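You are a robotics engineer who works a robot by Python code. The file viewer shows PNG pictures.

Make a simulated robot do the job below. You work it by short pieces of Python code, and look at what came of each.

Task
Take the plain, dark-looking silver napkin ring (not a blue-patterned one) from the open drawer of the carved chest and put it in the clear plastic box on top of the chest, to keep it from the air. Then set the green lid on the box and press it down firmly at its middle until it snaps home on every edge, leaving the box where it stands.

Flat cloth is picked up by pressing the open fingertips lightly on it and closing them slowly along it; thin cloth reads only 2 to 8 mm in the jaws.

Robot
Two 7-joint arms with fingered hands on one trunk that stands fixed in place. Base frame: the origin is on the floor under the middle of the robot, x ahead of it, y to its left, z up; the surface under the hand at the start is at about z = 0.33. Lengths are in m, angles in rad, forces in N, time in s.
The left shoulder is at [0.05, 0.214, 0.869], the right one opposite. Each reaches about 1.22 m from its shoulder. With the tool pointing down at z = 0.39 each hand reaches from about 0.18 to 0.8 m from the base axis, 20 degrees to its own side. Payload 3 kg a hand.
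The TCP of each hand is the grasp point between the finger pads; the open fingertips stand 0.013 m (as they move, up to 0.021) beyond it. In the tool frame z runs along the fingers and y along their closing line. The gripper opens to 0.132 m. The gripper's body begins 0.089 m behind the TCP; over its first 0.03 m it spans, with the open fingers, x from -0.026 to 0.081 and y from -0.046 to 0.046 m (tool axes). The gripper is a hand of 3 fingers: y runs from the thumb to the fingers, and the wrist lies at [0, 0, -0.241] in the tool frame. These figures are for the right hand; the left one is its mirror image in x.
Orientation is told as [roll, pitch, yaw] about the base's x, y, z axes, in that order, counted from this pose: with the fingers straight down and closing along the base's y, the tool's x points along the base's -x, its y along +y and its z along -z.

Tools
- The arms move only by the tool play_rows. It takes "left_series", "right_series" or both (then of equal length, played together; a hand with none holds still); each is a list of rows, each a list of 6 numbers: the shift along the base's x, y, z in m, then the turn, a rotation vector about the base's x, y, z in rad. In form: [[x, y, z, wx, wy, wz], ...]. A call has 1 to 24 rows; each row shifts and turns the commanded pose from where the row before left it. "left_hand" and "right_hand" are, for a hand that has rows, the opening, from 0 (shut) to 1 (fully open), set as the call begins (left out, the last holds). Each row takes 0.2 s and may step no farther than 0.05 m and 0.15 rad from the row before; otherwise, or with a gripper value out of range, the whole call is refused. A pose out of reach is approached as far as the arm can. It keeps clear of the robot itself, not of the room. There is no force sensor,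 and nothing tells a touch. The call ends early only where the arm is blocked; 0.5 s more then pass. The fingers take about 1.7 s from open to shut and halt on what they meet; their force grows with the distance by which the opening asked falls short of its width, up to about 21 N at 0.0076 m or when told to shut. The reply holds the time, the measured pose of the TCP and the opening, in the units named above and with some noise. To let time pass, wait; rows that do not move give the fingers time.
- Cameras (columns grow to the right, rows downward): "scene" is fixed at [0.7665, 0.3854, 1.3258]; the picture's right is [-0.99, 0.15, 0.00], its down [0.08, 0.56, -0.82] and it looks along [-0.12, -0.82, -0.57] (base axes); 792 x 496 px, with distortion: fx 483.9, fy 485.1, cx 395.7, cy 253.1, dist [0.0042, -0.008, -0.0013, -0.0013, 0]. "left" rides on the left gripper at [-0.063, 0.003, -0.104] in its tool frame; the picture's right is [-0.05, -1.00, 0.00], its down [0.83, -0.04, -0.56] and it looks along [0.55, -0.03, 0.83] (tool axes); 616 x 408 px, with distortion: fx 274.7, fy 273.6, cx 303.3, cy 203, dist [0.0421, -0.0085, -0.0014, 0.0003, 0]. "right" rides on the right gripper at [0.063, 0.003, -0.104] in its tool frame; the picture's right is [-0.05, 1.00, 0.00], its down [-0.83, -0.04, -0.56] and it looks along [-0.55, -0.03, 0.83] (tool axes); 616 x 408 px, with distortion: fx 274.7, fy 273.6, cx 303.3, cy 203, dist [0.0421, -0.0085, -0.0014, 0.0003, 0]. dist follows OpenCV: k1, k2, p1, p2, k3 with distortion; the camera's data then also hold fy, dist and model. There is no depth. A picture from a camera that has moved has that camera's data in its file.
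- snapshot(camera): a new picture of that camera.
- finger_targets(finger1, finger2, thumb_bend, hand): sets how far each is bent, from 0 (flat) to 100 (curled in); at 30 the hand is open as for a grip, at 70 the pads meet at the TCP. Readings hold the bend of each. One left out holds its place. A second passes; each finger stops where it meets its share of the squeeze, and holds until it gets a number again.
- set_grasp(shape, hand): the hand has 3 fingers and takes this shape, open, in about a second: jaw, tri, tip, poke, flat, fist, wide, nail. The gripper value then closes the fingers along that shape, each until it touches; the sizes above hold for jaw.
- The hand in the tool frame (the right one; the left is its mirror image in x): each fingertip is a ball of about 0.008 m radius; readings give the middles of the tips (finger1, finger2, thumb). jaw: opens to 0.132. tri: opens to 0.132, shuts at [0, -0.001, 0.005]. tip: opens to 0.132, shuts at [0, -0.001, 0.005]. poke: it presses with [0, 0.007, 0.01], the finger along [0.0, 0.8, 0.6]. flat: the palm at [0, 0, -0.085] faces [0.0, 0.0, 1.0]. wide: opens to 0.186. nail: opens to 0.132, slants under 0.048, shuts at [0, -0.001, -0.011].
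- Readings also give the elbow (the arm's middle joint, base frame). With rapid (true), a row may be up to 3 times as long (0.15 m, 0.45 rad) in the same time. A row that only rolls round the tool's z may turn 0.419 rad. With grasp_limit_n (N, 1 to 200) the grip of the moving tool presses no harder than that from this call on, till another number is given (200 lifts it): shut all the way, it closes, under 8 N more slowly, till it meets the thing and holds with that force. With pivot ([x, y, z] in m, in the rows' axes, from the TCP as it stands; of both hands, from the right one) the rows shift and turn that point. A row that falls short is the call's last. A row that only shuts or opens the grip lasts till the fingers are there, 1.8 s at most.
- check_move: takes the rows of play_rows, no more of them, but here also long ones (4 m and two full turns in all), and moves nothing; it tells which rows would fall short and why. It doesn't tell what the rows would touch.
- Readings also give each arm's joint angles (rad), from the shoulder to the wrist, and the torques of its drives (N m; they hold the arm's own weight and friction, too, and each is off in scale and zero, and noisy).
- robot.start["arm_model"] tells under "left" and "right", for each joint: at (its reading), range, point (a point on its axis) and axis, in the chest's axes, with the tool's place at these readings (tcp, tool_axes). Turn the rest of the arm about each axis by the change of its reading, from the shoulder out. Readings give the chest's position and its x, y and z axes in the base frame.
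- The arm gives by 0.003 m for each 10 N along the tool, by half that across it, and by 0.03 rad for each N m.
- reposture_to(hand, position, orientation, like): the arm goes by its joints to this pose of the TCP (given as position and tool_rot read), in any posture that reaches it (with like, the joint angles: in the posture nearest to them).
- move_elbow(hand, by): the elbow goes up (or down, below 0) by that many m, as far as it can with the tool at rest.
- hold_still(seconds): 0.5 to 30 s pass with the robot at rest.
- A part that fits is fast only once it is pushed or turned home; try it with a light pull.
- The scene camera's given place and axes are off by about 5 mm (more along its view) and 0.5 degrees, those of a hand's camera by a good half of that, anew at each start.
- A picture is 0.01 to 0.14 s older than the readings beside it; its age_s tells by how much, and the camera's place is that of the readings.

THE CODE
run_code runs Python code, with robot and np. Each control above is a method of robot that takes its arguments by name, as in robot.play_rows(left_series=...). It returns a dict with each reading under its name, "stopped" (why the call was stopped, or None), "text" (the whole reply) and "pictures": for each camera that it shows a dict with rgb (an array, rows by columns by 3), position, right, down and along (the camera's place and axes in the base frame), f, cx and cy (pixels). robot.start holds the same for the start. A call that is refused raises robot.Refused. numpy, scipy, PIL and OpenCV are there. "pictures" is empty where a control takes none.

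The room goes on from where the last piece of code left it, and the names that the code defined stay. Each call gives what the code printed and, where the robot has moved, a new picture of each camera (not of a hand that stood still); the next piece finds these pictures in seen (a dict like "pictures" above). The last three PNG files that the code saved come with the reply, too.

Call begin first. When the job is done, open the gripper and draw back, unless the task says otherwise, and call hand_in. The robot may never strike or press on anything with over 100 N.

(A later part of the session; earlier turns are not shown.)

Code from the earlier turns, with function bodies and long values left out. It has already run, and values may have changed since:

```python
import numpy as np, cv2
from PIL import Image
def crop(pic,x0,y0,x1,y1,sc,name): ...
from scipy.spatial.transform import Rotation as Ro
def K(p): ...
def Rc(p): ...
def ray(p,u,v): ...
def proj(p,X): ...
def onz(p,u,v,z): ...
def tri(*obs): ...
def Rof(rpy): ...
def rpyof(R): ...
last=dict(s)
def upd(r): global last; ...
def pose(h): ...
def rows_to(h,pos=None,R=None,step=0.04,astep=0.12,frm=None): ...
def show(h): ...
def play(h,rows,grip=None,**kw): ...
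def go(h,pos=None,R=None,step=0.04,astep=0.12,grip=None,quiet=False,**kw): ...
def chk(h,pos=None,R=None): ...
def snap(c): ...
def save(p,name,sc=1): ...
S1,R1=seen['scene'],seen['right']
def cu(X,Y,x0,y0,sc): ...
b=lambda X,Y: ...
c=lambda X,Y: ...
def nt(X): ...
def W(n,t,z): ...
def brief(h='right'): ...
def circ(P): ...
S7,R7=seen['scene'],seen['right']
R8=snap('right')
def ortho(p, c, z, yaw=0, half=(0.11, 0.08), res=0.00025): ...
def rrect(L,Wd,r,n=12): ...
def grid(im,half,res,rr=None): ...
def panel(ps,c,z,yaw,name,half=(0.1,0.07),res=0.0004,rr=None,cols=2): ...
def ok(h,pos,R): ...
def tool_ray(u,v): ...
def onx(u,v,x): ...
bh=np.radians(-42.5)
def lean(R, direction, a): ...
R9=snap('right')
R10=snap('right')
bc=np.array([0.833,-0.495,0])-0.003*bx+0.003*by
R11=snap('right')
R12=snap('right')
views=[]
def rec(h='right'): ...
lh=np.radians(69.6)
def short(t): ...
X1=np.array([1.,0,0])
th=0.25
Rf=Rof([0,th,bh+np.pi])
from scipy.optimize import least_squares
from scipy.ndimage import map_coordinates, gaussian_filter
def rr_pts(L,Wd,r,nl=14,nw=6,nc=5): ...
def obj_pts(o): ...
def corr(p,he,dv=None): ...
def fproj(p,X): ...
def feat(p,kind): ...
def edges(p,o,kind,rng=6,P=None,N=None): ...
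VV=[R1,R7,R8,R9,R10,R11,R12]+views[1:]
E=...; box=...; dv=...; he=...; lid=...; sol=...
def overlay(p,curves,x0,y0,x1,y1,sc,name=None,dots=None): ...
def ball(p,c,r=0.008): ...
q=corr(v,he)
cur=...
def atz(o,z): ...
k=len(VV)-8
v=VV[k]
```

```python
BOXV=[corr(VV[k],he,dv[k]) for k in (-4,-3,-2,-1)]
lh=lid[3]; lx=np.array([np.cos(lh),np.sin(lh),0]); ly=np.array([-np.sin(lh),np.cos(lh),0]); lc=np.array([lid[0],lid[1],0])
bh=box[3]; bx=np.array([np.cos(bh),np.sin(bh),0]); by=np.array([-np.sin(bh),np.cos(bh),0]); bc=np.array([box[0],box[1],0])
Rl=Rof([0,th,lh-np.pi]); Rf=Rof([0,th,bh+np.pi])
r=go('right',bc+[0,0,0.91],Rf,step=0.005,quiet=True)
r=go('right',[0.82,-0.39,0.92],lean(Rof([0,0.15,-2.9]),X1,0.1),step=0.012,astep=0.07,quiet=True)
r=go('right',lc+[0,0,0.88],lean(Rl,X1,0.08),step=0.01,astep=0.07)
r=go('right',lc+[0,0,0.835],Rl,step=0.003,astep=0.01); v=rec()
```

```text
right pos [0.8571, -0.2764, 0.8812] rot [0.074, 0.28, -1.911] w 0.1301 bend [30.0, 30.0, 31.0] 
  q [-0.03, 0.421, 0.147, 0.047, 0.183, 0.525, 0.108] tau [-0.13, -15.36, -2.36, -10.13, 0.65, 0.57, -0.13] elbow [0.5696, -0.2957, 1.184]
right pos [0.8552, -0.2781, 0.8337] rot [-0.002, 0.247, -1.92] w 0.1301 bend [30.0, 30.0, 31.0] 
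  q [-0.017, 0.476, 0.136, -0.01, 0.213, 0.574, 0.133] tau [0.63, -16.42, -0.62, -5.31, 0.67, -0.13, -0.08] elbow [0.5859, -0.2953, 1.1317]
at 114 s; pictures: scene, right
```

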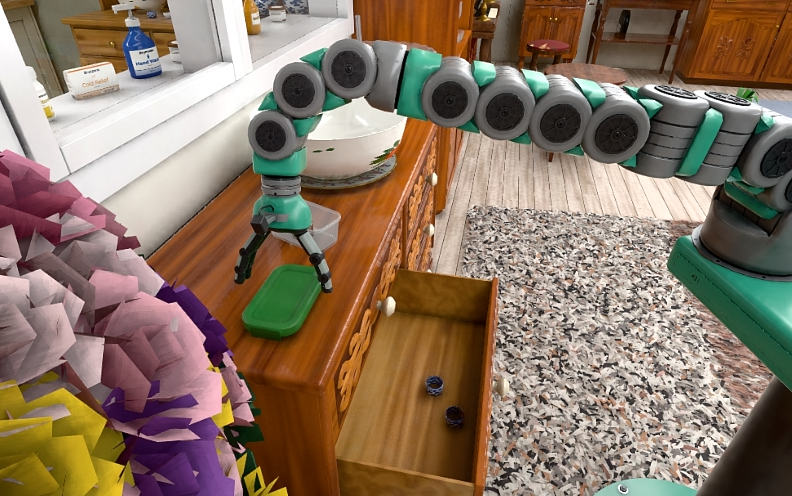

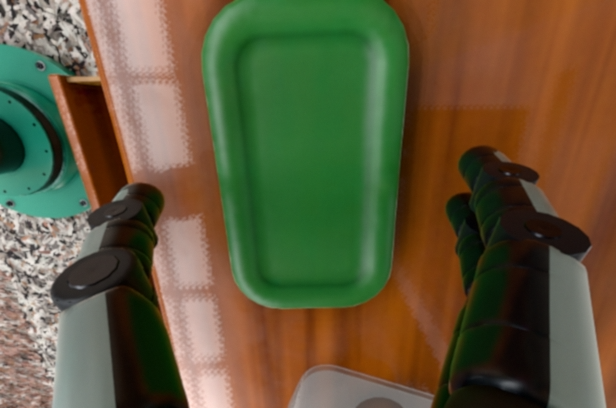

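```python
panel([corr(v,he)],lc,lid[2],lh,'a.png',rr=tuple(lid[4:7]),res=0.0003,cols=1)
r=go('right',lc+[0,0,0.815],Rl,step=0.002)
r=go('right',lc+[0,0,0.803],Rl,step=0.002); v=rec()
crop(v['scene'],215,230,355,350,7,'b.png')
```

```text
right pos [0.8568, -0.2761, 0.8158] rot [0.0, 0.249, -1.925] w 0.1301 bend [30.0, 30.0, 31.0] 
  q [-0.023, 0.478, 0.138, 0.003, 0.211, 0.553, 0.127] tau [0.45, -16.59, -0.44, -5.43, 0.66, 0.01, -0.06] elbow [0.5867, -0.2985, 1.1238]
right pos [0.8567, -0.2756, 0.8023] rot [0.0, 0.249, -1.925] w 0.1301 bend [30.0, 30.0, 31.0] 
  q [-0.023, 0.478, 0.14, 0.012, 0.211, 0.541, 0.119] tau [-0.12, -16.6, -0.19, -5.94, 0.61, -0.08, -0.09] elbow [0.5887, -0.2934, 1.1205]
at 118 s; pictures: scene, right, a.png, b.png
```

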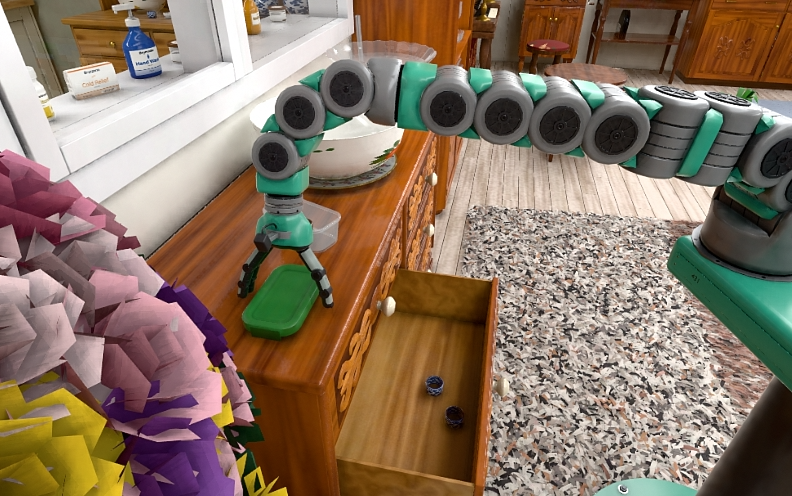

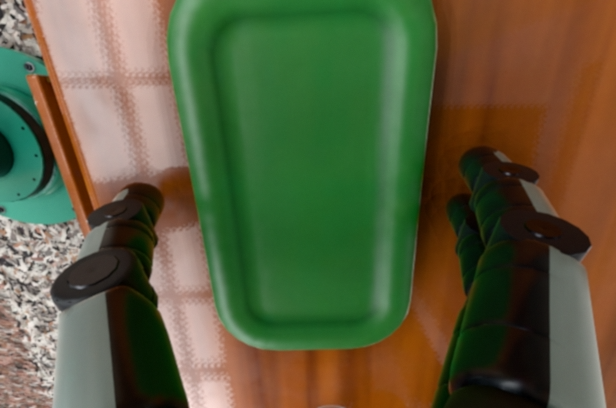

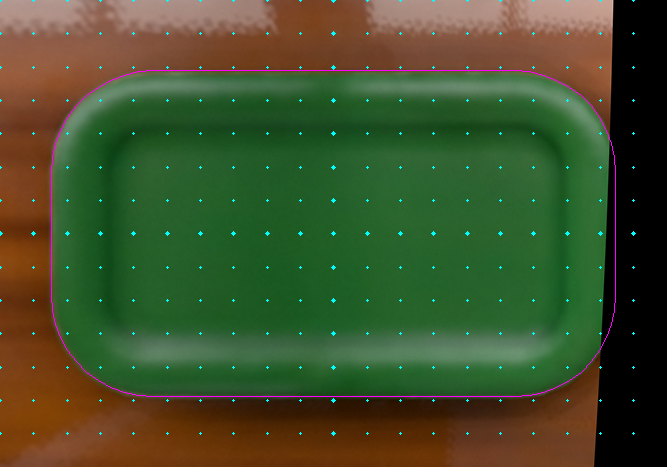

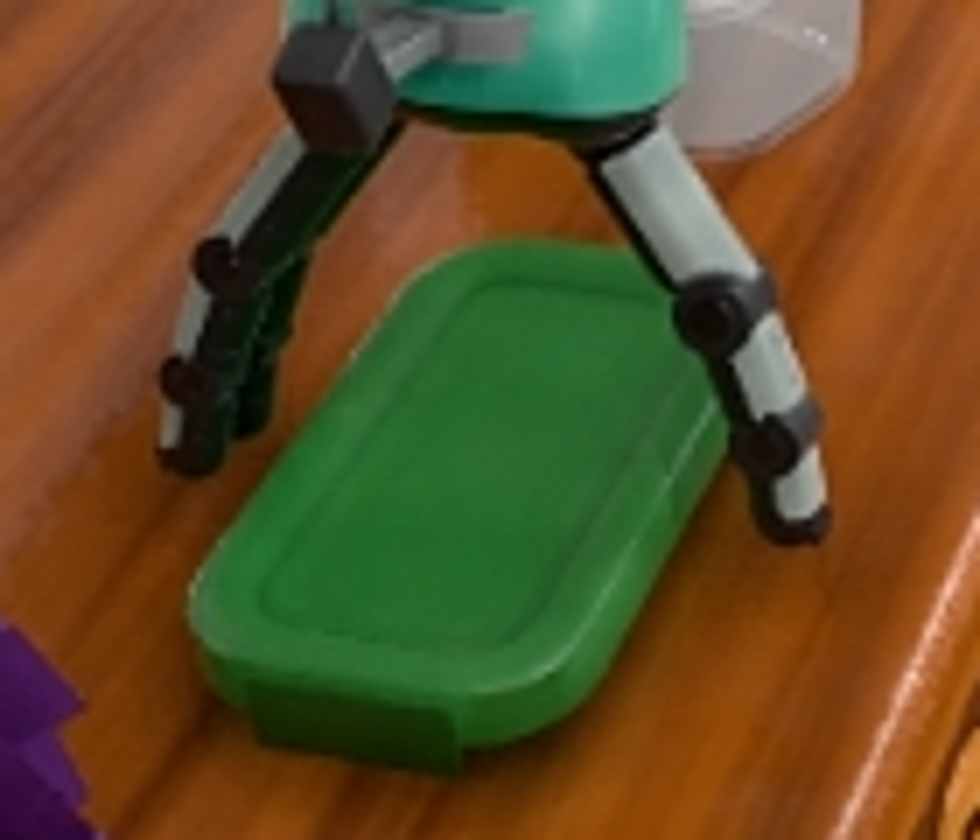

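```python
LID0=v
r=play('right',[[0,0,0,0,0,0]],grip=0.0,grasp_limit_n=7); brief()
r=play('right',[[0,0,0,0,0,0]]*5); show('right'); print(last['right_fingertips'])
v=rec(); crop(v['scene'],215,230,355,350,7,'b.png')
```

```text
[ 0.8568 -0.2756  0.8027] [ 0.     0.249 -1.925] [-0.023  0.478  0.14   0.012  0.211  0.541  0.119] t 120.6 w 0.0912
right pos [0.8567, -0.2756, 0.8027] rot [-0.001, 0.249, -1.925] w 0.0906 bend [43.0, 43.0, 41.0] 
  q [-0.023, 0.478, 0.14, 0.012, 0.211, 0.541, 0.119] tau [0.59, -15.71, -0.09, -4.79, 0.61, -0.02, -0.04] elbow [0.5887, -0.2934, 1.1205]
[[0.0123, 0.0517, 0.0049], [-0.0121, 0.0518, 0.0048], [0.0003, -0.0576, 0.0037]]
at 122 s; pictures: scene, right, b.png
```

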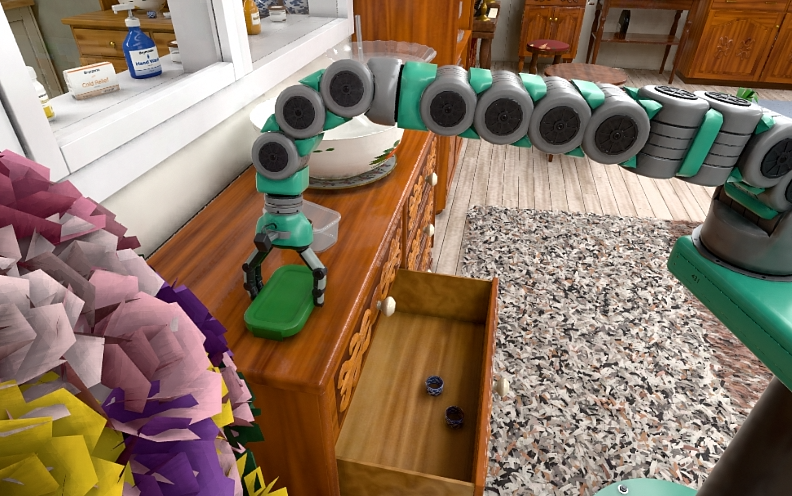

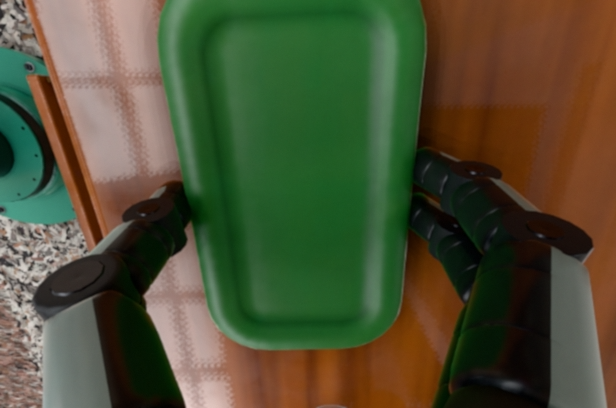

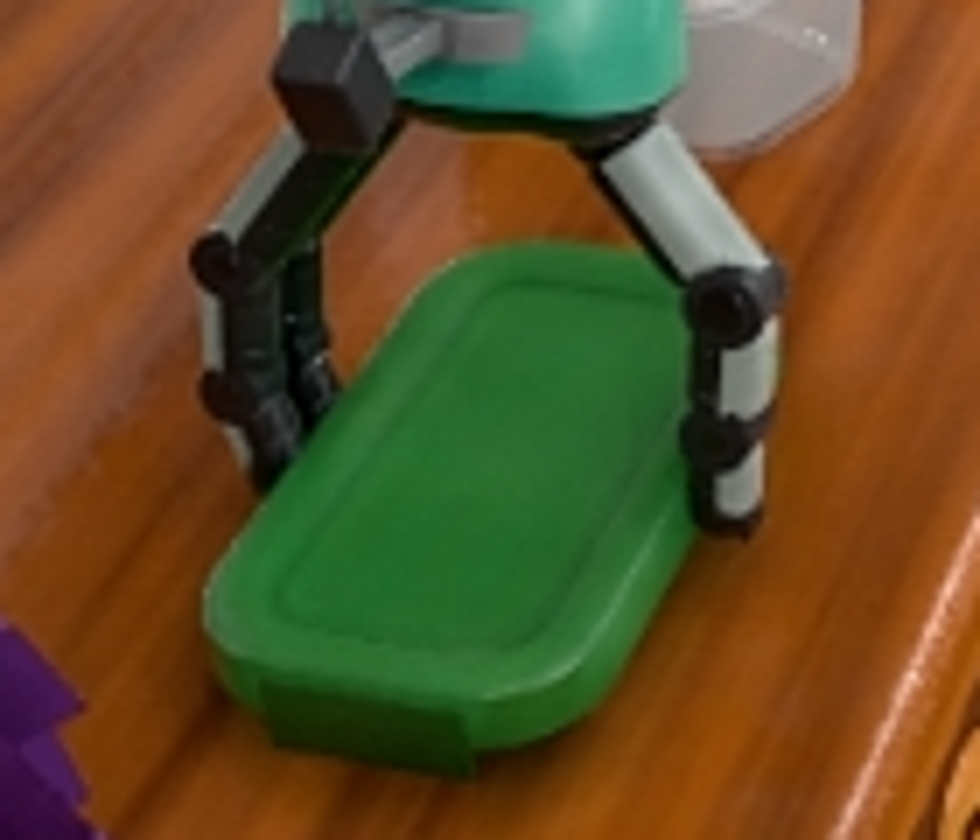

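```python
LID1=v
r=play('right',[[0,0,0.002,0,0,0]]*10); brief(); v=rec()
r=go('right',lc+[-0.02,0,0.86],None,step=0.004); v=rec(); LID2=v
print(last['right_fingertips'])
a_=np.asarray(LID1['rgb']).astype(np.uint8);b_=np.asarray(v['rgb']).astype(np.uint8)
Image.fromarray(np.hstack([a_[:,140:460],b_[:,140:460]])).resize((1280,816),Image.BICUBIC).save('a.png')
```

```text
[ 0.8569 -0.2784  0.8228] [ 0.     0.249 -1.925] [-0.019  0.476  0.136 -0.002  0.211  0.56   0.133] t 124.2 w 0.0906
right pos [0.8351, -0.2746, 0.8605] rot [0.002, 0.249, -1.925] w 0.0906 bend [43.0, 43.0, 41.0] 
  q [-0.026, 0.419, 0.141, 0.061, 0.162, 0.532, 0.119] tau [-0.13, -15.03, -1.44, -6.44, 0.59, 0.04, -0.01] elbow [0.5697, -0.2963, 1.1836]
[[0.0123, 0.0517, 0.0049], [-0.0121, 0.0518, 0.0048], [0.0003, -0.0576, 0.0037]]
at 127 s; pictures: scene, right, a.png
```

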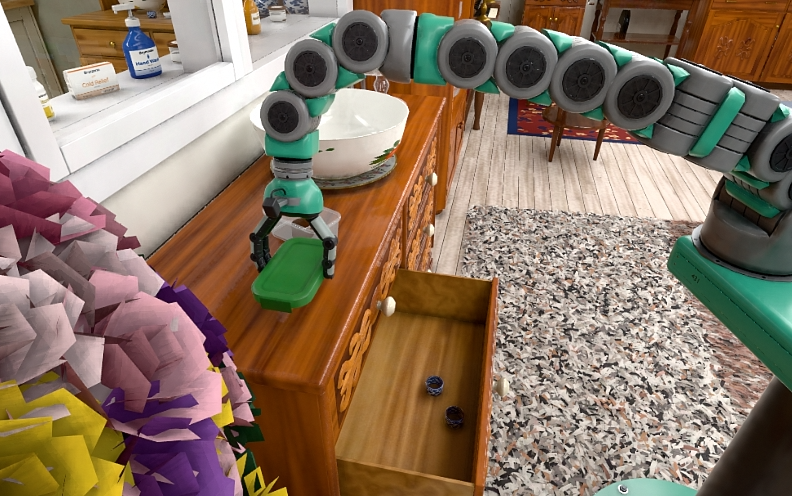

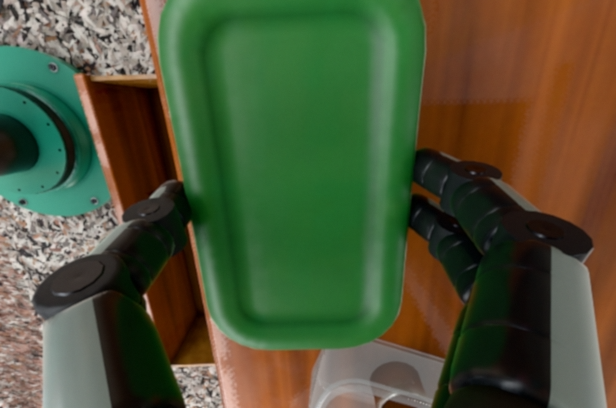

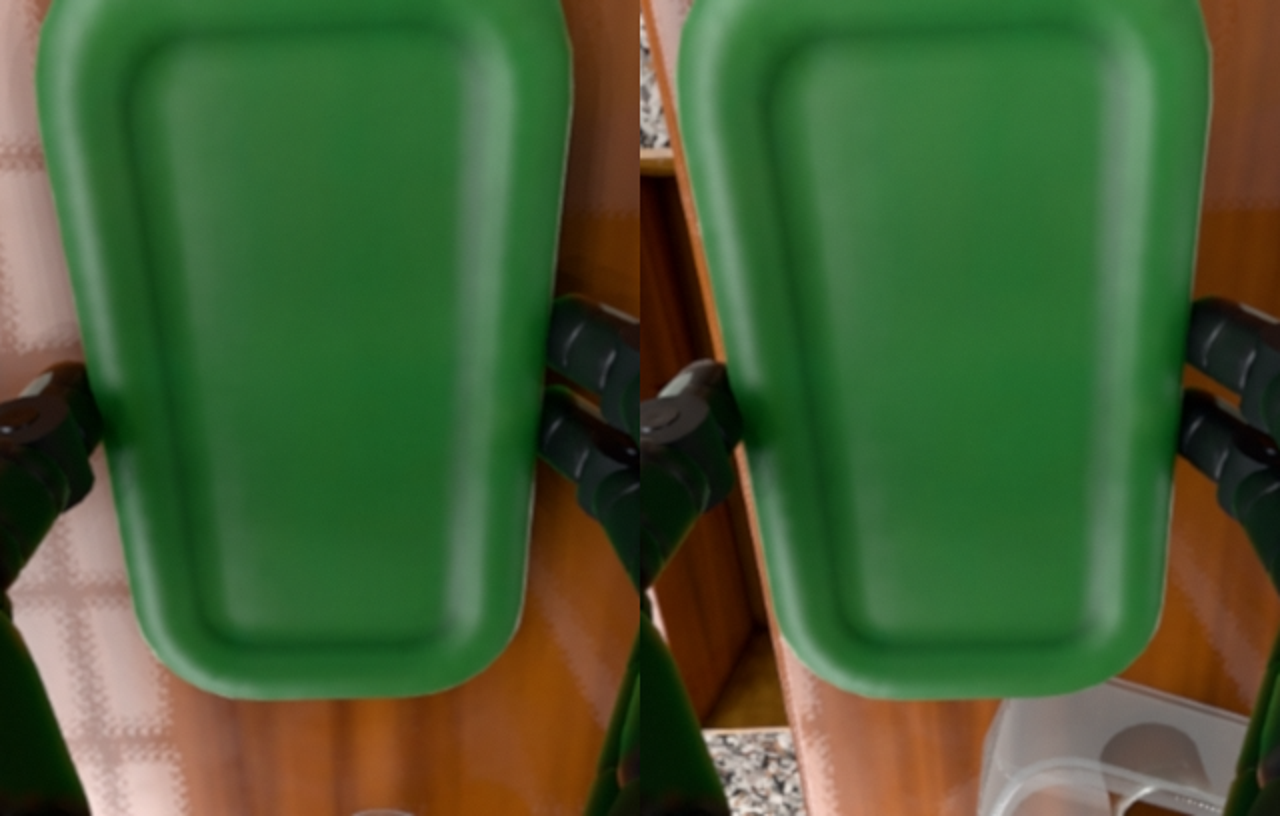

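```python
def lid_edges(p,C,Rm,dims,rng=6):
    P2,N2=rr_pts(*dims,nl=24,nw=8,nc=7);Pl=np.c_[P2,np.zeros(len(P2))];P=Pl@Rm.T+C;N=np.c_[N2,np.zeros(len(P2))]@Rm.T
    a=np.asarray(p['rgb']).astype(float);f=gaussian_filter(a[...,1]-a[...,0],0.6)
    uv=fproj(p,P);T=np.cross(Rm[:,2],N);tv=fproj(p,P+T*1e-4)-uv;tv/=np.linalg.norm(tv,axis=1)[:,None]
    nv=np.c_[tv[:,1],-tv[:,0]];nv*=np.sign(((fproj(p,P+N*1e-4)-uv)*nv).sum(1))[:,None]
    ss=np.arange(-rng,rng+.01,.25);H,Wd=f.shape;out=[]
    for i in range(len(P)):
        if not(3<uv[i,0]<Wd-4 and 3<uv[i,1]<H-4) or (p['position']-P[i])@N[i]>-0.005: continue
        pts=uv[i]+ss[:,None]*nv[i];g=-np.gradient(map_coordinates(f,[pts[:,1],pts[:,0]],order=3,mode='nearest',prefilter=False),.25);j=np.argmax(g)
        if j<2 or j>len(ss)-3 or g[j]<8: continue
        po=np.clip(pts[j]+3*nv[i],0,[Wd-1,H-1])
        if a[int(round(po[1])),int(round(po[0]))].max()<55: continue
        out.append(np.r_[Pl[i],pts[j],nv[i]])
    return np.array(out)
def fit_lid(p,C,Rm,dims=None,rngs=(14,6,3),tiltsd=0.05):
    dims=lid[4:7] if dims is None else dims
    R_0=Rm.copy()
    for rng in rngs:
        e=lid_edges(p,C,Rm,dims,rng)
        def res(x):
            Rn=Ro.from_rotvec(x[3:]).as_matrix()@Rm
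            d=((fproj(p,e[:,:3]@Rn.T+C+x[:3])-e[:,3:5])*e[:,5:7]).sum(1)/0.5
            return np.r_[np.sign(d)*np.sqrt(2*np.log1p(d*d/2)),Ro.from_matrix(Rn@R_0.T).as_rotvec()[:2]/tiltsd]
        so=least_squares(res,np.zeros(6),x_scale=1e-3);C=C+so.x[:3];Rm=Ro.from_rotvec(so.x[3:]).as_matrix()@Rm
    return C,Rm,len(e),so.cost
Rz=lambda a:Ro.from_euler('z',a).as_matrix()
def incam(p,C,Rm): return Rc(p)@(C-p['position']),Rc(p)@Rm
def fromcam(p,c_,R_): return p['position']+Rc(p).T@c_,Rc(p).T@R_
for nm,vv,C0 in (('free',LID0,lid[:3]),('grip',LID1,lid[:3]+0.003*ly),('lift',LID2,None)):
    q=corr(vv,he)
    if C0 is None: C0,R0_=fromcam(q,*LC)
    else: R0_=Rz(lh)
    C,Rm,n_,cost=fit_lid(q,C0,R0_); LC=incam(q,C,Rm)
    print(nm,C,np.degrees(Ro.from_matrix(Rm).as_euler('xyz')),n_,cost,'cam',LC[0],np.degrees(Ro.from_matrix(LC[1]).as_rotvec()))
r=go('right',[0.82,-0.29,0.905],Rl,step=0.005,quiet=True)
r=go('right',[0.80,-0.39,0.905],Rof([0,th,-2.9]),step=0.008,astep=0.05)
r=go('right',bc+[0,0,0.90],Rf,step=0.008,astep=0.05); v=rec()
```

```text
free [ 0.8561 -0.2792  0.8057] [ 0.0828 -0.0792 69.621 ] 58 8.213159187457961 cam [ 0.0014 -0.0012  0.1206] [-114.589   119.8456   21.0925]
grip [ 0.8525 -0.2782  0.8056] [ 0.0271 -0.2563 69.2817] 52 5.7006785355926235 cam [-0.0024 -0.0008  0.1212] [-114.8455  119.3833   21.2697]
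lift [ 0.8308 -0.2753  0.8652] [ 0.0483  0.0736 69.2544] 65 7.760489866269448 cam [-0.0024 -0.0012  0.121 ] [-114.918   119.507    20.9262]
right pos [0.8016, -0.3906, 0.9033] rot [-0.001, 0.253, -2.906] w 0.0905 bend [43.0, 43.0, 41.0] 
  q [-0.005, 0.318, 0.206, 0.182, -0.098, 0.401, 0.997] tau [0.62, -14.71, -4.03, -6.83, 0.34, -0.29, -0.14] elbow [0.5018, -0.344, 1.2582]
right pos [0.8282, -0.4929, 0.9015] rot [0.0, 0.253, 2.406] w 0.0905 bend [43.0, 43.0, 41.0] 
  q [-0.063, 0.419, 0.239, 0.028, -0.223, 0.499, 1.887] tau [0.15, -15.94, -3.42, -5.53, 0.08, -0.63, 0.01] elbow [0.5473, -0.3388, 1.1917]
at 138 s; pictures: scene, right
```

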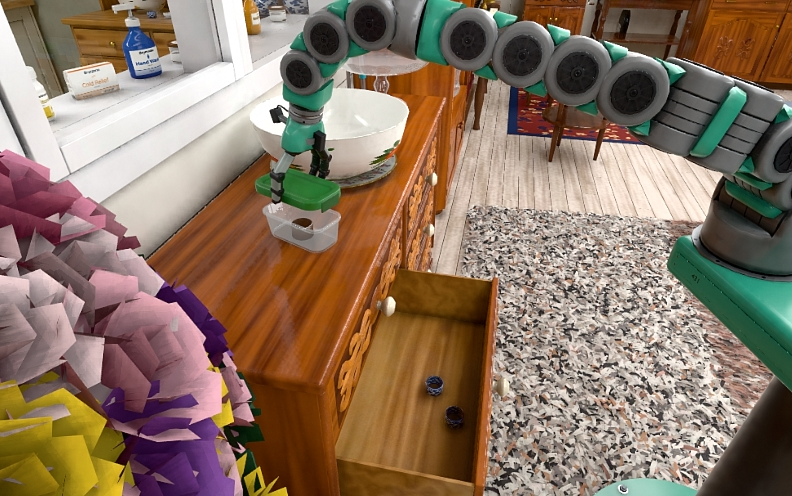

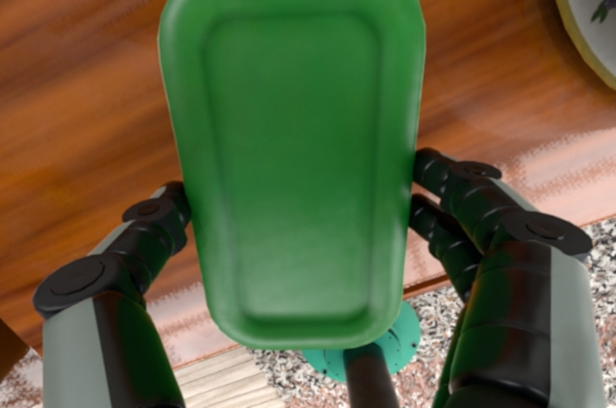

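```python
for i in range(4):
    p_=snap('right'); print(p_['position'],p_['along'],p_['right'])
q=corr(v,he); C,Rm,n_,cost=fit_lid(q,*fromcam(q,*LC)); LC=incam(q,C,Rm)
print(C,np.degrees(Ro.from_matrix(Rm).as_euler('xyz')),n_,cost,'cam',LC[0],np.degrees(Ro.from_matrix(LC[1]).as_rotvec()))
print('off',(C-bc)@bx,(C-bc)@by)
panel([BOXV[1],q,BOXV[2],BOXV[3]],bc,0.783,bh,'a.png',half=(0.2,0.28),res=0.0008,cols=4)
```

```text
[ 0.8505 -0.5201  1.0167] [-0.2229  0.2429 -0.9441] [-0.7089 -0.7051 -0.0141]
[ 0.8505 -0.5201  1.0167] [-0.2229  0.2429 -0.9441] [-0.7089 -0.7051 -0.0141]
[ 0.8505 -0.5201  1.0167] [-0.2229  0.2429 -0.9441] [-0.7089 -0.7051 -0.0141]
[ 0.8505 -0.5201  1.0167] [-0.2229  0.2429 -0.9441] [-0.7089 -0.7051 -0.0141]
[ 0.8289 -0.4929  0.9035] [  2.1453  -0.1065 -42.4788] 53 7.9250282041383535 cam [-0.0016 -0.0018  0.1211] [-113.8495  119.1438   18.6994]
off -0.0009423815315196969 0.0008907622327646445
at 138 s; pictures: a.png
```

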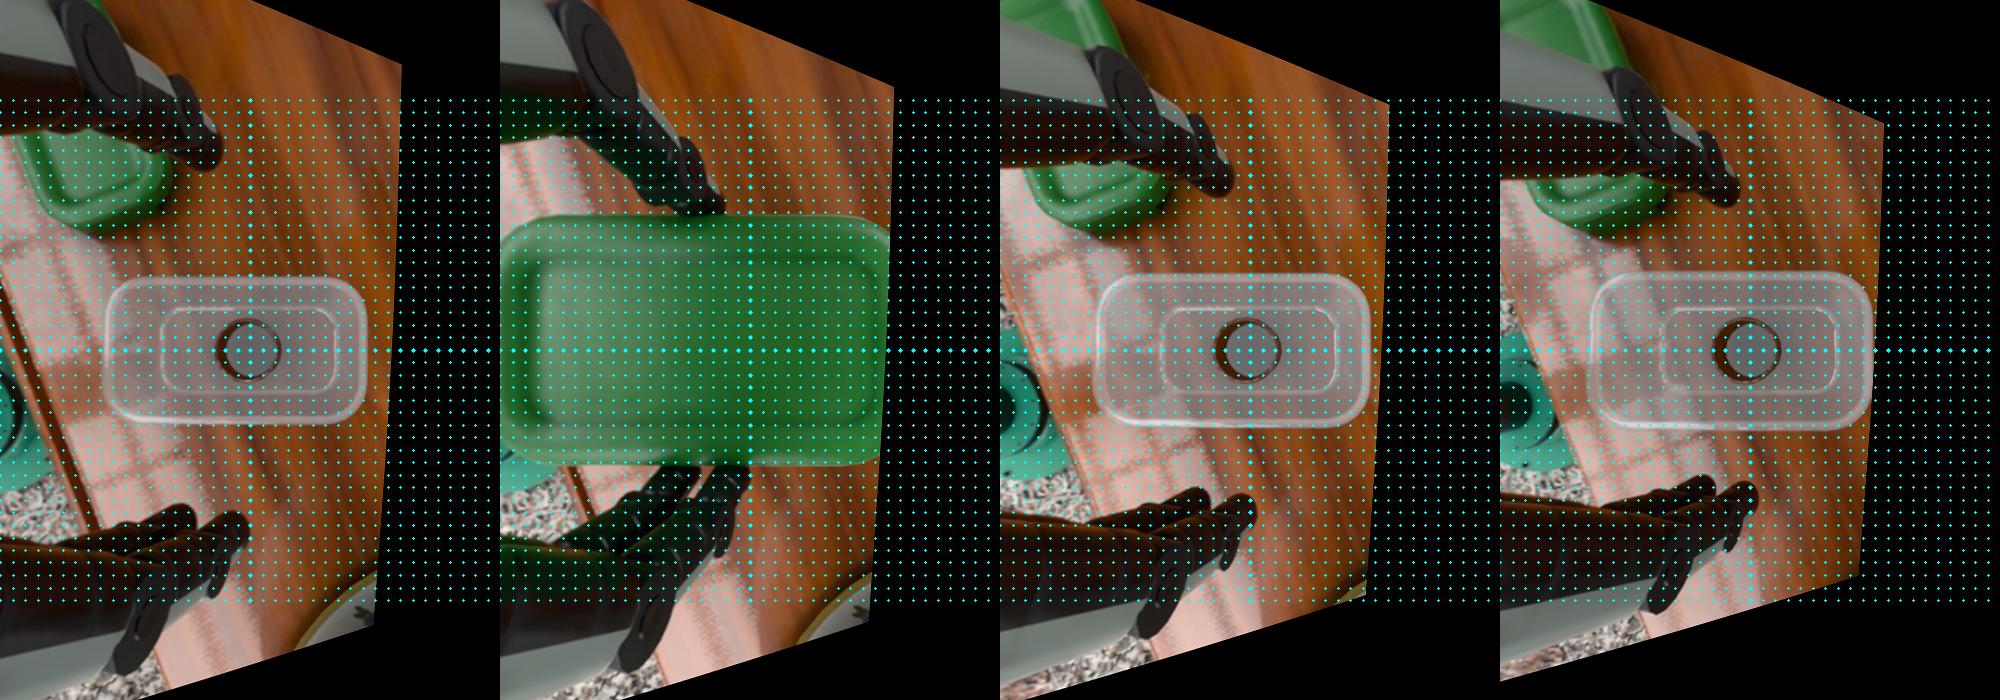

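```python
Robs=Rof([0,-1.70,bh])
campos=bc-0.34*bx+[0,0,0.885]
tcpo=campos-Robs@np.array([-0.063,0.003,-0.104]); print(tcpo,nt(tcpo),'wrist',tcpo-0.241*Robs[:,2])
p0=pose('left'); way=[(np.array([0.55,0.08,1.0]),Rof([0,-0.9,-0.55])),(np.array([0.60,-0.17,0.93]),Rof([0,-1.55,-0.7])),(tcpo,Robs)]
rows=[];f=p0
for w in way: rows+=rows_to('left',w[0],w[1],0.08,0.25,frm=f); f=w
print(robot.check_move(left_series=rows)['text'])
a_=np.asarray(LID2['rgb']).astype(np.uint8);b_=np.asarray(v['rgb']).astype(np.uint8)
ga=np.clip((a_[...,1].astype(float)-a_[...,0])*3+100,0,255);gb=np.clip((b_[...,1].astype(float)-b_[...,0])*3+100,0,255)
Image.fromarray(np.dstack([ga,gb,gb]).astype(np.uint8)[:370,140:460]).resize((960,1110),Image.BICUBIC).save('a.png')
```

```text
[ 0.658  -0.3422  0.8359] [ 0.7354 -0.0958  0.8359] wrist [ 0.4815 -0.1811  0.8049]
left hand would fall short: row 4, 5, 6, 7, 8, 9, 10, 11 (row 4: joint 4 at its end (1 is at the shoulder); short by 0.026 m and 0.122 rad; another posture of the arm reaches the last pose)
left fingertips at the last pose, as now bent (base frame): [[0.711, -0.291, 0.848], [0.713, -0.293, 0.824], [0.611, -0.401, 0.836]]
at 138 s; pictures: scene, a.png
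```

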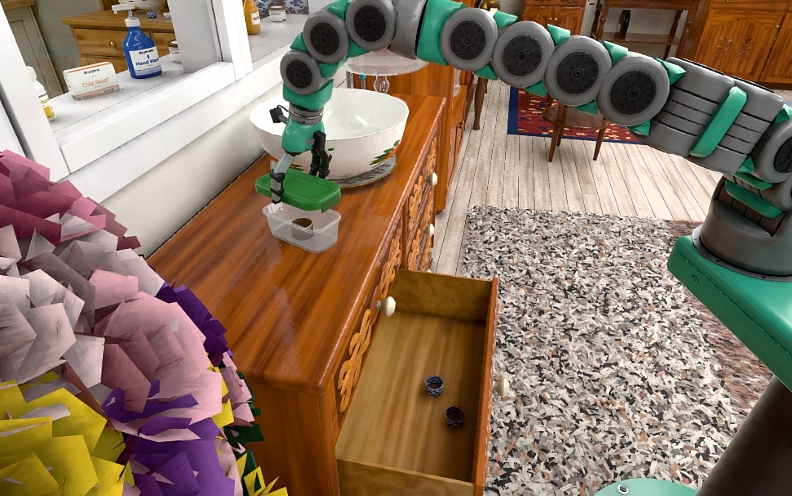

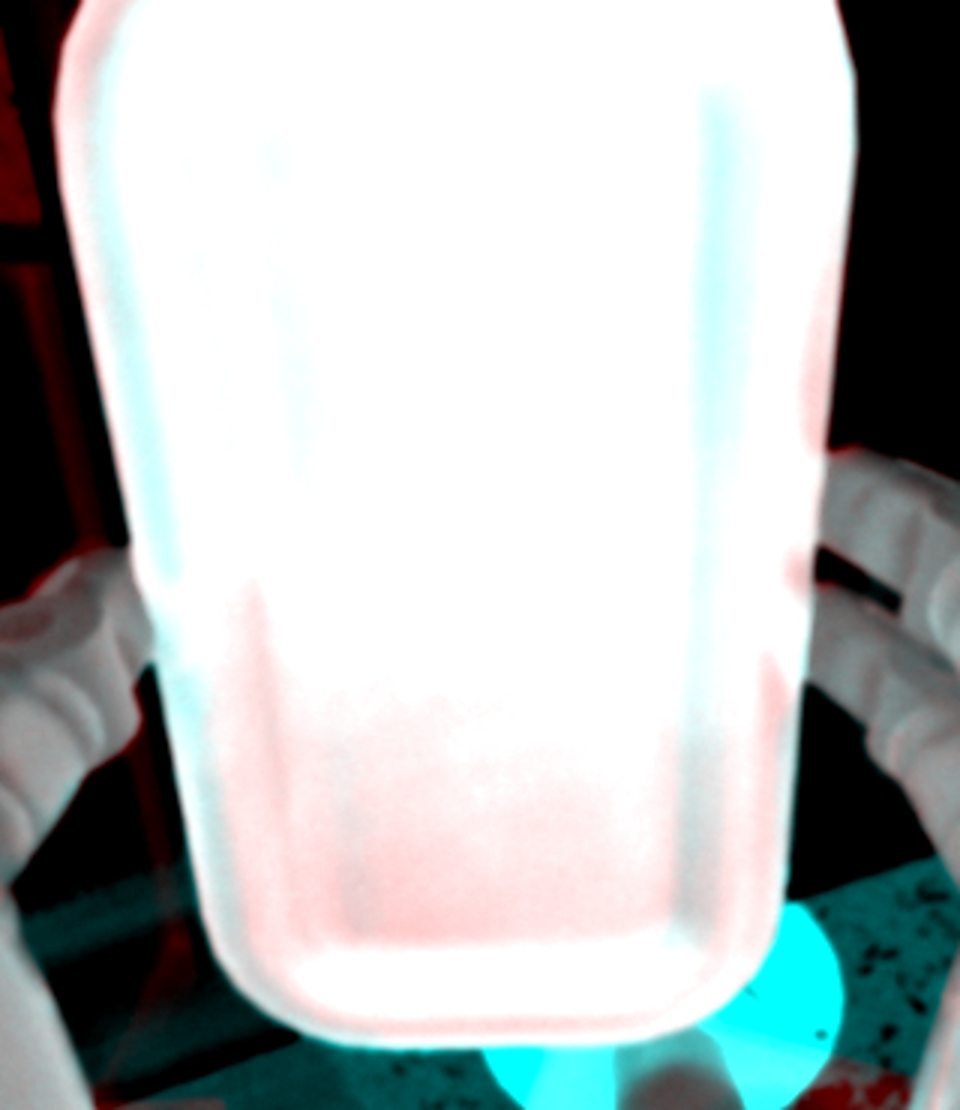

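```python
q=corr(LID2,he); C,Rm,_,_=fit_lid(q,*fromcam(q,*LC),tiltsd=0.2); 
q1=corr(LID1,he); C1,Rm1,_,_=fit_lid(q1,lid[:3]+0.003*ly,Rz(lh),tiltsd=0.003)
C,Rm,_,_=fit_lid(q,*fromcam(q,*incam(q1,C1,Rm1)),tiltsd=0.005); LC=incam(q,C,Rm); print(LC[0],incam(q1,C1,Rm1)[0])
def lidnow(v):
    C,Rm=fromcam(corr(v,he),*LC); e=np.degrees(Ro.from_matrix(Rz(-bh)@Rm).as_euler('xyz'))
    print('lid off mm',round((C-bc)@bx*1e3,2),round((C-bc)@by*1e3,2),'z',round(C[2],4),'rpy deg',e); return C,Rm
lidnow(v)
def unproj(p,uv,z):
    n_=cv2.undistortPoints(uv.reshape(-1,1,2).astype(float),K(p),np.asarray(p['dist'],float))[:,0];d=np.c_[n_,np.ones(len(n_))]@Rc(p)
    return p['position']+d*((z-p['position'][2])/d[:,2])[:,None]
def hp(p):
    g=np.log(np.asarray(p['rgb']).astype(float)[...,:2].sum(2)+5);return gaussian_filter(g,1.2)-gaussian_filter(g,6)
def register(cur,ref,zt=0.783):
    uv=np.array([(u,w) for u in list(range(6,135,3))+list(range(450,610,3)) for w in range(6,135,3)],float)
    A=hp(cur);B=hp(ref);va=A[uv[:,1].astype(int),uv[:,0].astype(int)];P=unproj(cur,uv,zt)
    u2=fproj(ref,P);m=(u2[:,1]>6)&(u2[:,1]<138)&(u2[:,0]>6)&(u2[:,0]<610)&((u2[:,0]<195)|(u2[:,0]>425));P=P[m];va=va[m]
    def res(x):
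        u2=fproj(ref,P+x[0]*bx+x[1]*by);return map_coordinates(B,[u2[:,1],u2[:,0]],order=1,mode='nearest')-va
    so=least_squares(res,[0,0],x_scale=1e-3,diff_step=None,loss='soft_l1',f_scale=0.02,jac='3-point')
    return (so.x*1e3).round(2),m.sum(),round(np.std(so.fun)/np.std(va),2)
q=corr(v,he)
for b_ in BOXV: print(register(q,b_))
print('among refs',register(BOXV[2],BOXV[1]),register(BOXV[3],BOXV[1]),register(BOXV[1],BOXV[0]))
```

```text
[-0.0024 -0.0011  0.1211] [-0.0024 -0.001   0.1211]
lid off mm -1.6 1.66 z 0.9037 rpy deg [ 0.1652 -0.2327 -0.1199]
(array([0.56, 1.25]), np.int64(3851), np.float64(0.43))
(array([ 1.06, -0.39]), np.int64(4171), np.float64(0.16))
(array([ 1.8 , -2.18]), np.int64(3209), np.float64(0.31))
(array([0.92, 0.32]), np.int64(2357), np.float64(0.54))
among refs (array([-0.67,  1.85]), np.int64(4171), np.float64(0.32)) (array([-0.02, -0.02]), np.int64(4126), np.float64(0.53)) (array([-0.59,  1.62]), np.int64(3831), np.float64(0.44))
at 138 s; pictures: none, as the robot has not moved
```

```python
d=0.0005*bx-0.0013*by
r=play('right',[[d[0]/5,d[1]/5,-0.003,0,0,0]]*5); brief(); v=rec(); lidnow(v)
for b_ in BOXV[1:]: print(register(corr(v,he),b_))
r=play('right',[[0,0,-0.002,0,0,0]]*9); brief(); v=rec(); lidnow(v)
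for b_ in BOXV[1:]: print(register(corr(v,he),b_))
crop(v['scene'],245,160,360,262,9,'a.png')
```

```text
[ 0.8284 -0.4962  0.8841] [0.    0.253 2.406] [-0.068  0.419  0.246  0.038 -0.225  0.483  1.887] t 139.1 w 0.0905
lid off mm 0.14 -0.12 z 0.8888 rpy deg [ 0.1412 -0.182  -0.0739]
(array([-0.59,  1.55]), np.int64(4171), np.float64(0.25))
(array([ 0.12, -0.3 ]), np.int64(3864), np.float64(0.19))
(array([-0.37,  1.05]), np.int64(2920), np.float64(0.42))
[ 0.8281 -0.4951  0.8672] [0.    0.253 2.406] [-0.077  0.421  0.253  0.051 -0.227  0.468  1.89 ] t 141.3 w 0.0905
lid off mm -0.52 1.71 z 0.8716 rpy deg [ 0.1798 -0.2104  0.0025]
(array([-0.78,  1.57]), np.int64(4171), np.float64(0.57))
(array([ 0.01, -0.55]), np.int64(4171), np.float64(0.39))
(array([ 0.19, -0.78]), np.int64(3873), np.float64(0.31))
at 141 s; pictures: scene, right, a.png
```

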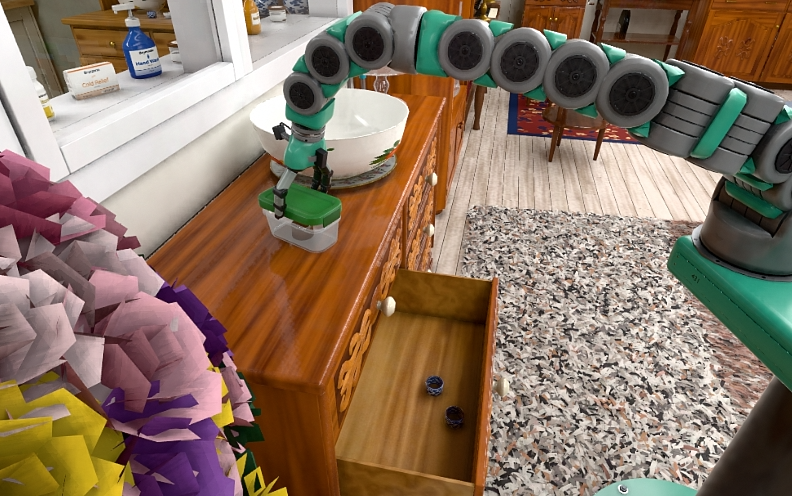

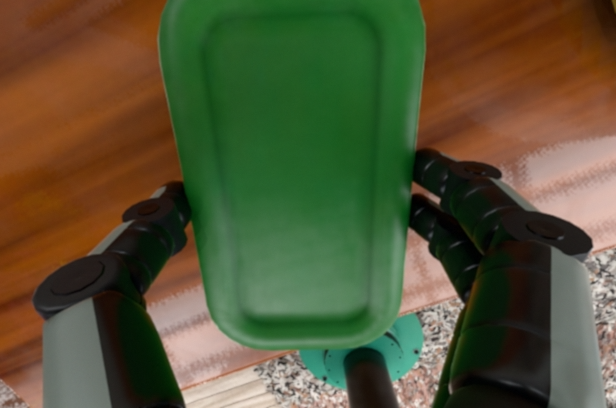

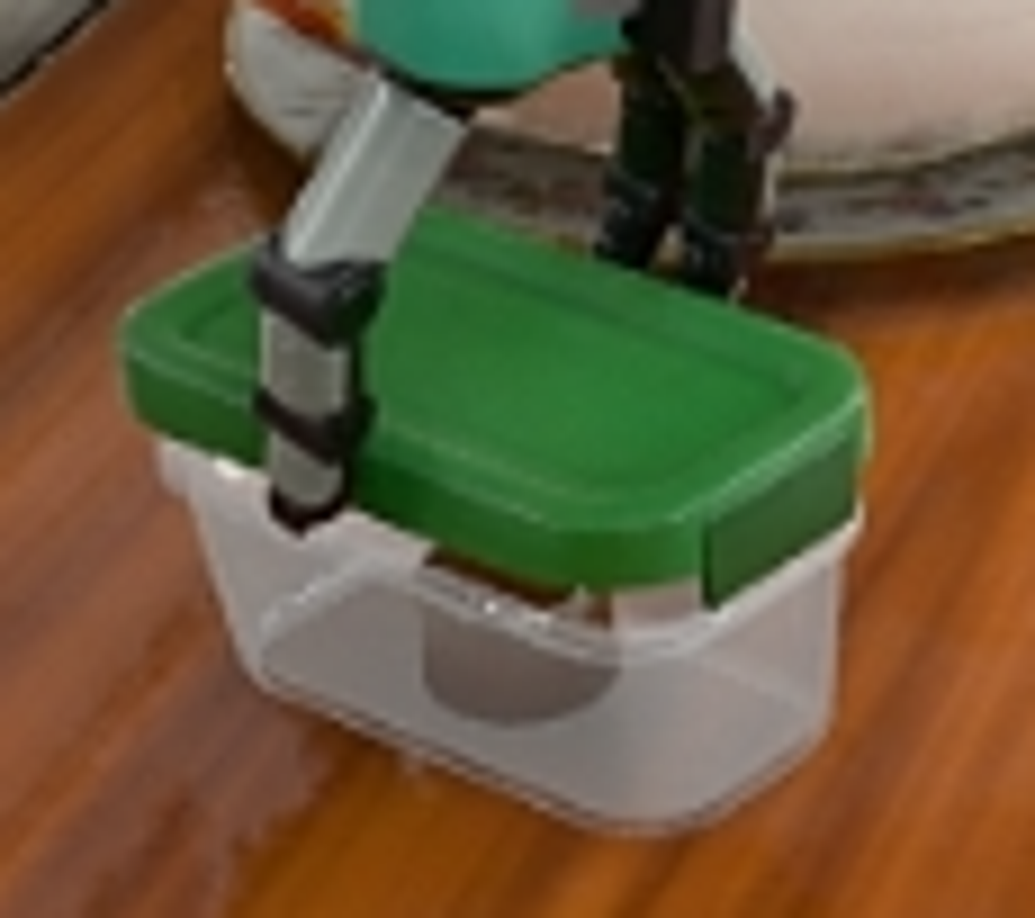

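```python
def inhand(v):
    q=corr(v,he); e=lid_edges(q,*fromcam(q,*LC),lid[4:7],5)
    C,Rm=fromcam(q,*LC); d=-((fproj(q,e[:,:3]@Rm.T+C)-e[:,3:5])*e[:,5:7]).sum(1)
    g=lambda m: round(float(np.median(d[m])),2) if m.any() else None
    u,w=e[:,3],e[:,4]
    return dict(Ltop=g((u<250)&(w<130)),Rtop=g((u>350)&(w<130)),Lbot=g((u<230)&(w>240)&(w<310)),Rbot=g((u>380)&(w>240)&(w<310)),end=g(w>340))
print(inhand(v))
d=0.0003*bx-0.0007*by
r=play('right',[[d[0],d[1],-0.002,0,0,0]]); 
for i in range(6):
    r=play('right',[[0,0,-0.001,0,0,0]]*2); v=rec(); lidnow(v); print('   ',register(corr(v,he),BOXV[3]),inhand(v),last['right_joint torques'])
crop(v['scene'],245,160,360,262,9,'a.png')
```

```text
{'Ltop': -0.5, 'Rtop': -0.25, 'Lbot': 0.0, 'Rbot': 0.0, 'end': 0.37}
lid off mm 0.16 0.59 z 0.8675 rpy deg [ 0.1765 -0.2607  0.0462]
    (array([-0.99, -1.01]), np.int64(3968), np.float64(0.32)) {'Ltop': -0.5, 'Rtop': -0.25, 'Lbot': 0.0, 'Rbot': 0.0, 'end': 0.5} [-0.32, -15.06, -2.8, -6.61, -0.02, -0.32, -0.04]
lid off mm 0.07 -0.29 z 0.8653 rpy deg [ 0.1041 -0.2635 -0.0063]
    (array([-0.08,  0.44]), np.int64(3991), np.float64(0.27)) {'Ltop': -0.5, 'Rtop': 0.0, 'Lbot': -0.25, 'Rbot': 0.0, 'end': 0.5} [0.01, -15.21, -2.67, -6.81, 0.0, -0.33, 0.03]
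lid off mm -0.41 0.3 z 0.8631 rpy deg [ 0.0974 -0.2886 -0.0222]
    (array([ 0.27, -0.12]), np.int64(4128), np.float64(0.29)) {'Ltop': -0.5, 'Rtop': -0.25, 'Lbot': 0.0, 'Rbot': 0.0, 'end': 0.5} [-0.03, -15.74, -3.04, -6.77, 0.05, -0.38, 0.01]
lid off mm -0.26 -0.46 z 0.8611 rpy deg [ 0.1075 -0.2762 -0.038 ]
    (array([0.27, 0.38]), np.int64(4140), np.float64(0.3)) {'Ltop': -0.63, 'Rtop': -0.25, 'Lbot': 0.0, 'Rbot': 0.0, 'end': 0.5} [0.45, -15.7, -3.01, -6.92, 0.04, -0.5, -0.04]
lid off mm 0.08 0.88 z 0.8601 rpy deg [ 0.0419 -0.2321 -0.0607]
    (array([-0.02, -0.58]), np.int64(4171), np.float64(0.31)) {'Ltop': -0.5, 'Rtop': -0.25, 'Lbot': 0.0, 'Rbot': 0.0, 'end': 0.5} [0.17, -15.92, -2.87, -6.35, 0.05, -0.4, -0.07]
lid off mm -0.91 0.9 z 0.8566 rpy deg [ 0.0843 -0.0648 -0.0178]
    (array([ 1.57, -0.86]), np.int64(4171), np.float64(0.35)) {'Ltop': -0.87, 'Rtop': -0.5, 'Lbot': 0.25, 'Rbot': 0.0, 'end': 1.25} [-0.15, -15.3, -2.85, -6.81, 0.02, -0.38, 0.01]
at 146 s; pictures: scene, right, a.png
```

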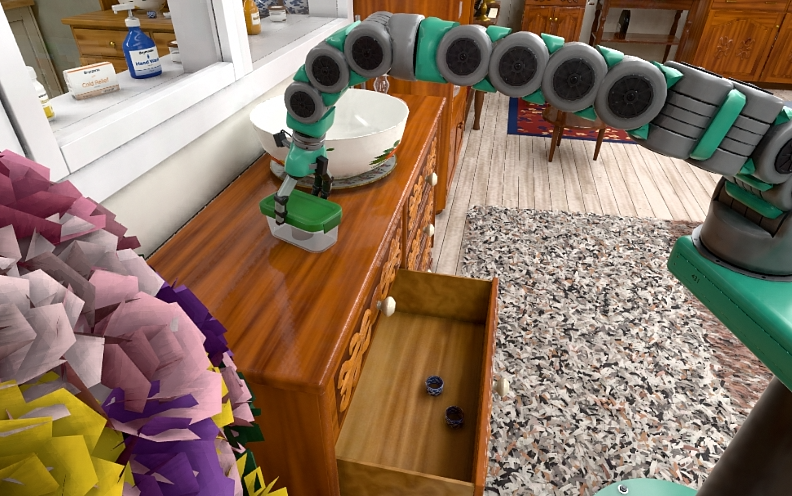

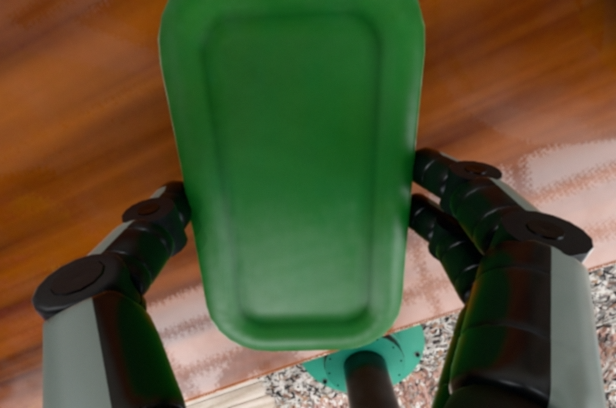

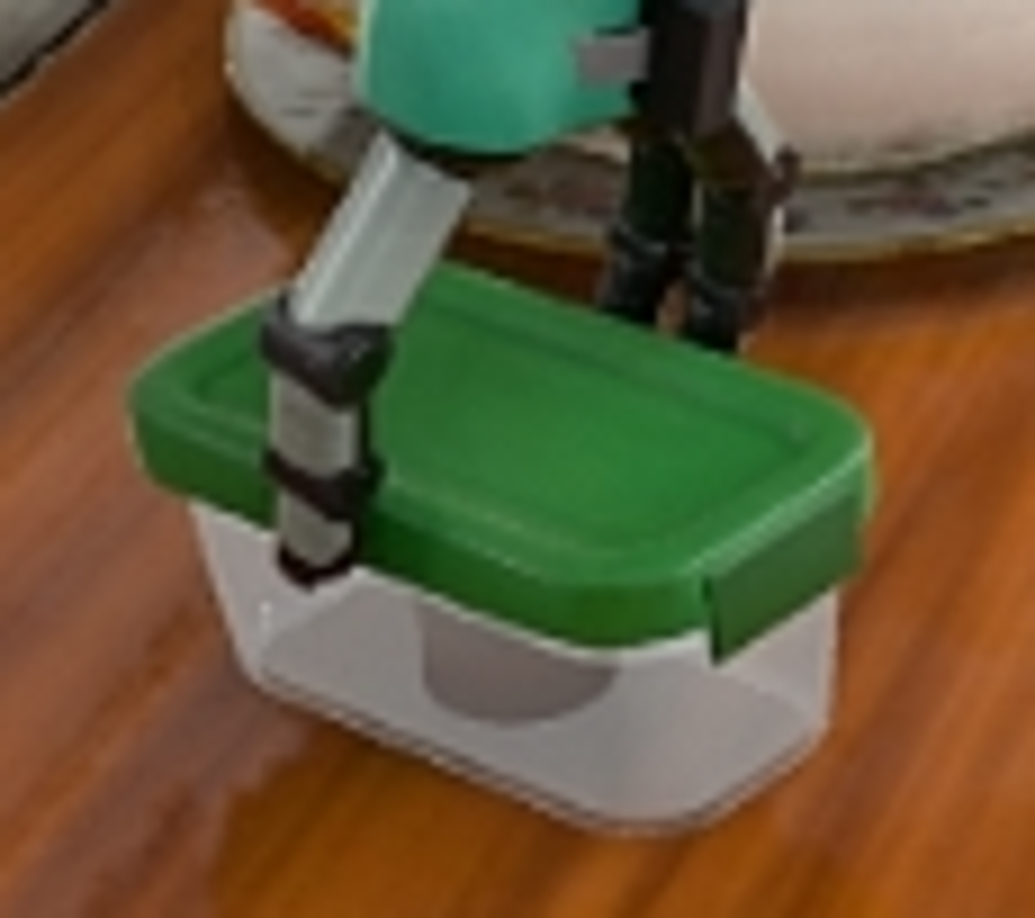

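```python
for i in range(2):
    r=play('right',[[0,0,-0.00075,0,0,0]]*2); v=rec(); lidnow(v); print('   ',register(corr(v,he),BOXV[3]),inhand(v),last['right_joint torques'],last['right_fingertips'])
crop(v['scene'],245,160,360,262,9,'a.png')
```

```text
lid off mm 1.46 1.52 z 0.8573 rpy deg [ 0.2076 -0.2136  0.0165]
    (array([-1.29, -1.13]), np.int64(4171), np.float64(0.35)) {'Ltop': -1.62, 'Rtop': -1.25, 'Lbot': 0.75, 'Rbot': 0.75, 'end': 3.25} [0.21, -16.01, -3.4, -5.72, 0.09, -0.59, -0.05] [[0.0123, 0.0517, 0.0049], [-0.0121, 0.0518, 0.0048], [0.0003, -0.0576, 0.0037]]
lid off mm -0.15 0.69 z 0.8541 rpy deg [ 0.1053 -0.1244 -0.012 ]
    (array([ 0.53, -0.62]), np.int64(4171), np.float64(0.33)) {'Ltop': -1.0, 'Rtop': -0.75, 'Lbot': 0.25, 'Rbot': 0.25, 'end': 1.75} [-0.03, -15.56, -2.99, -6.99, -0.05, -0.68, 0.02] [[0.0123, 0.0517, 0.0049], [-0.0121, 0.0518, 0.0048], [0.0003, -0.0576, 0.0037]]
at 147 s; pictures: scene, right, a.png
```

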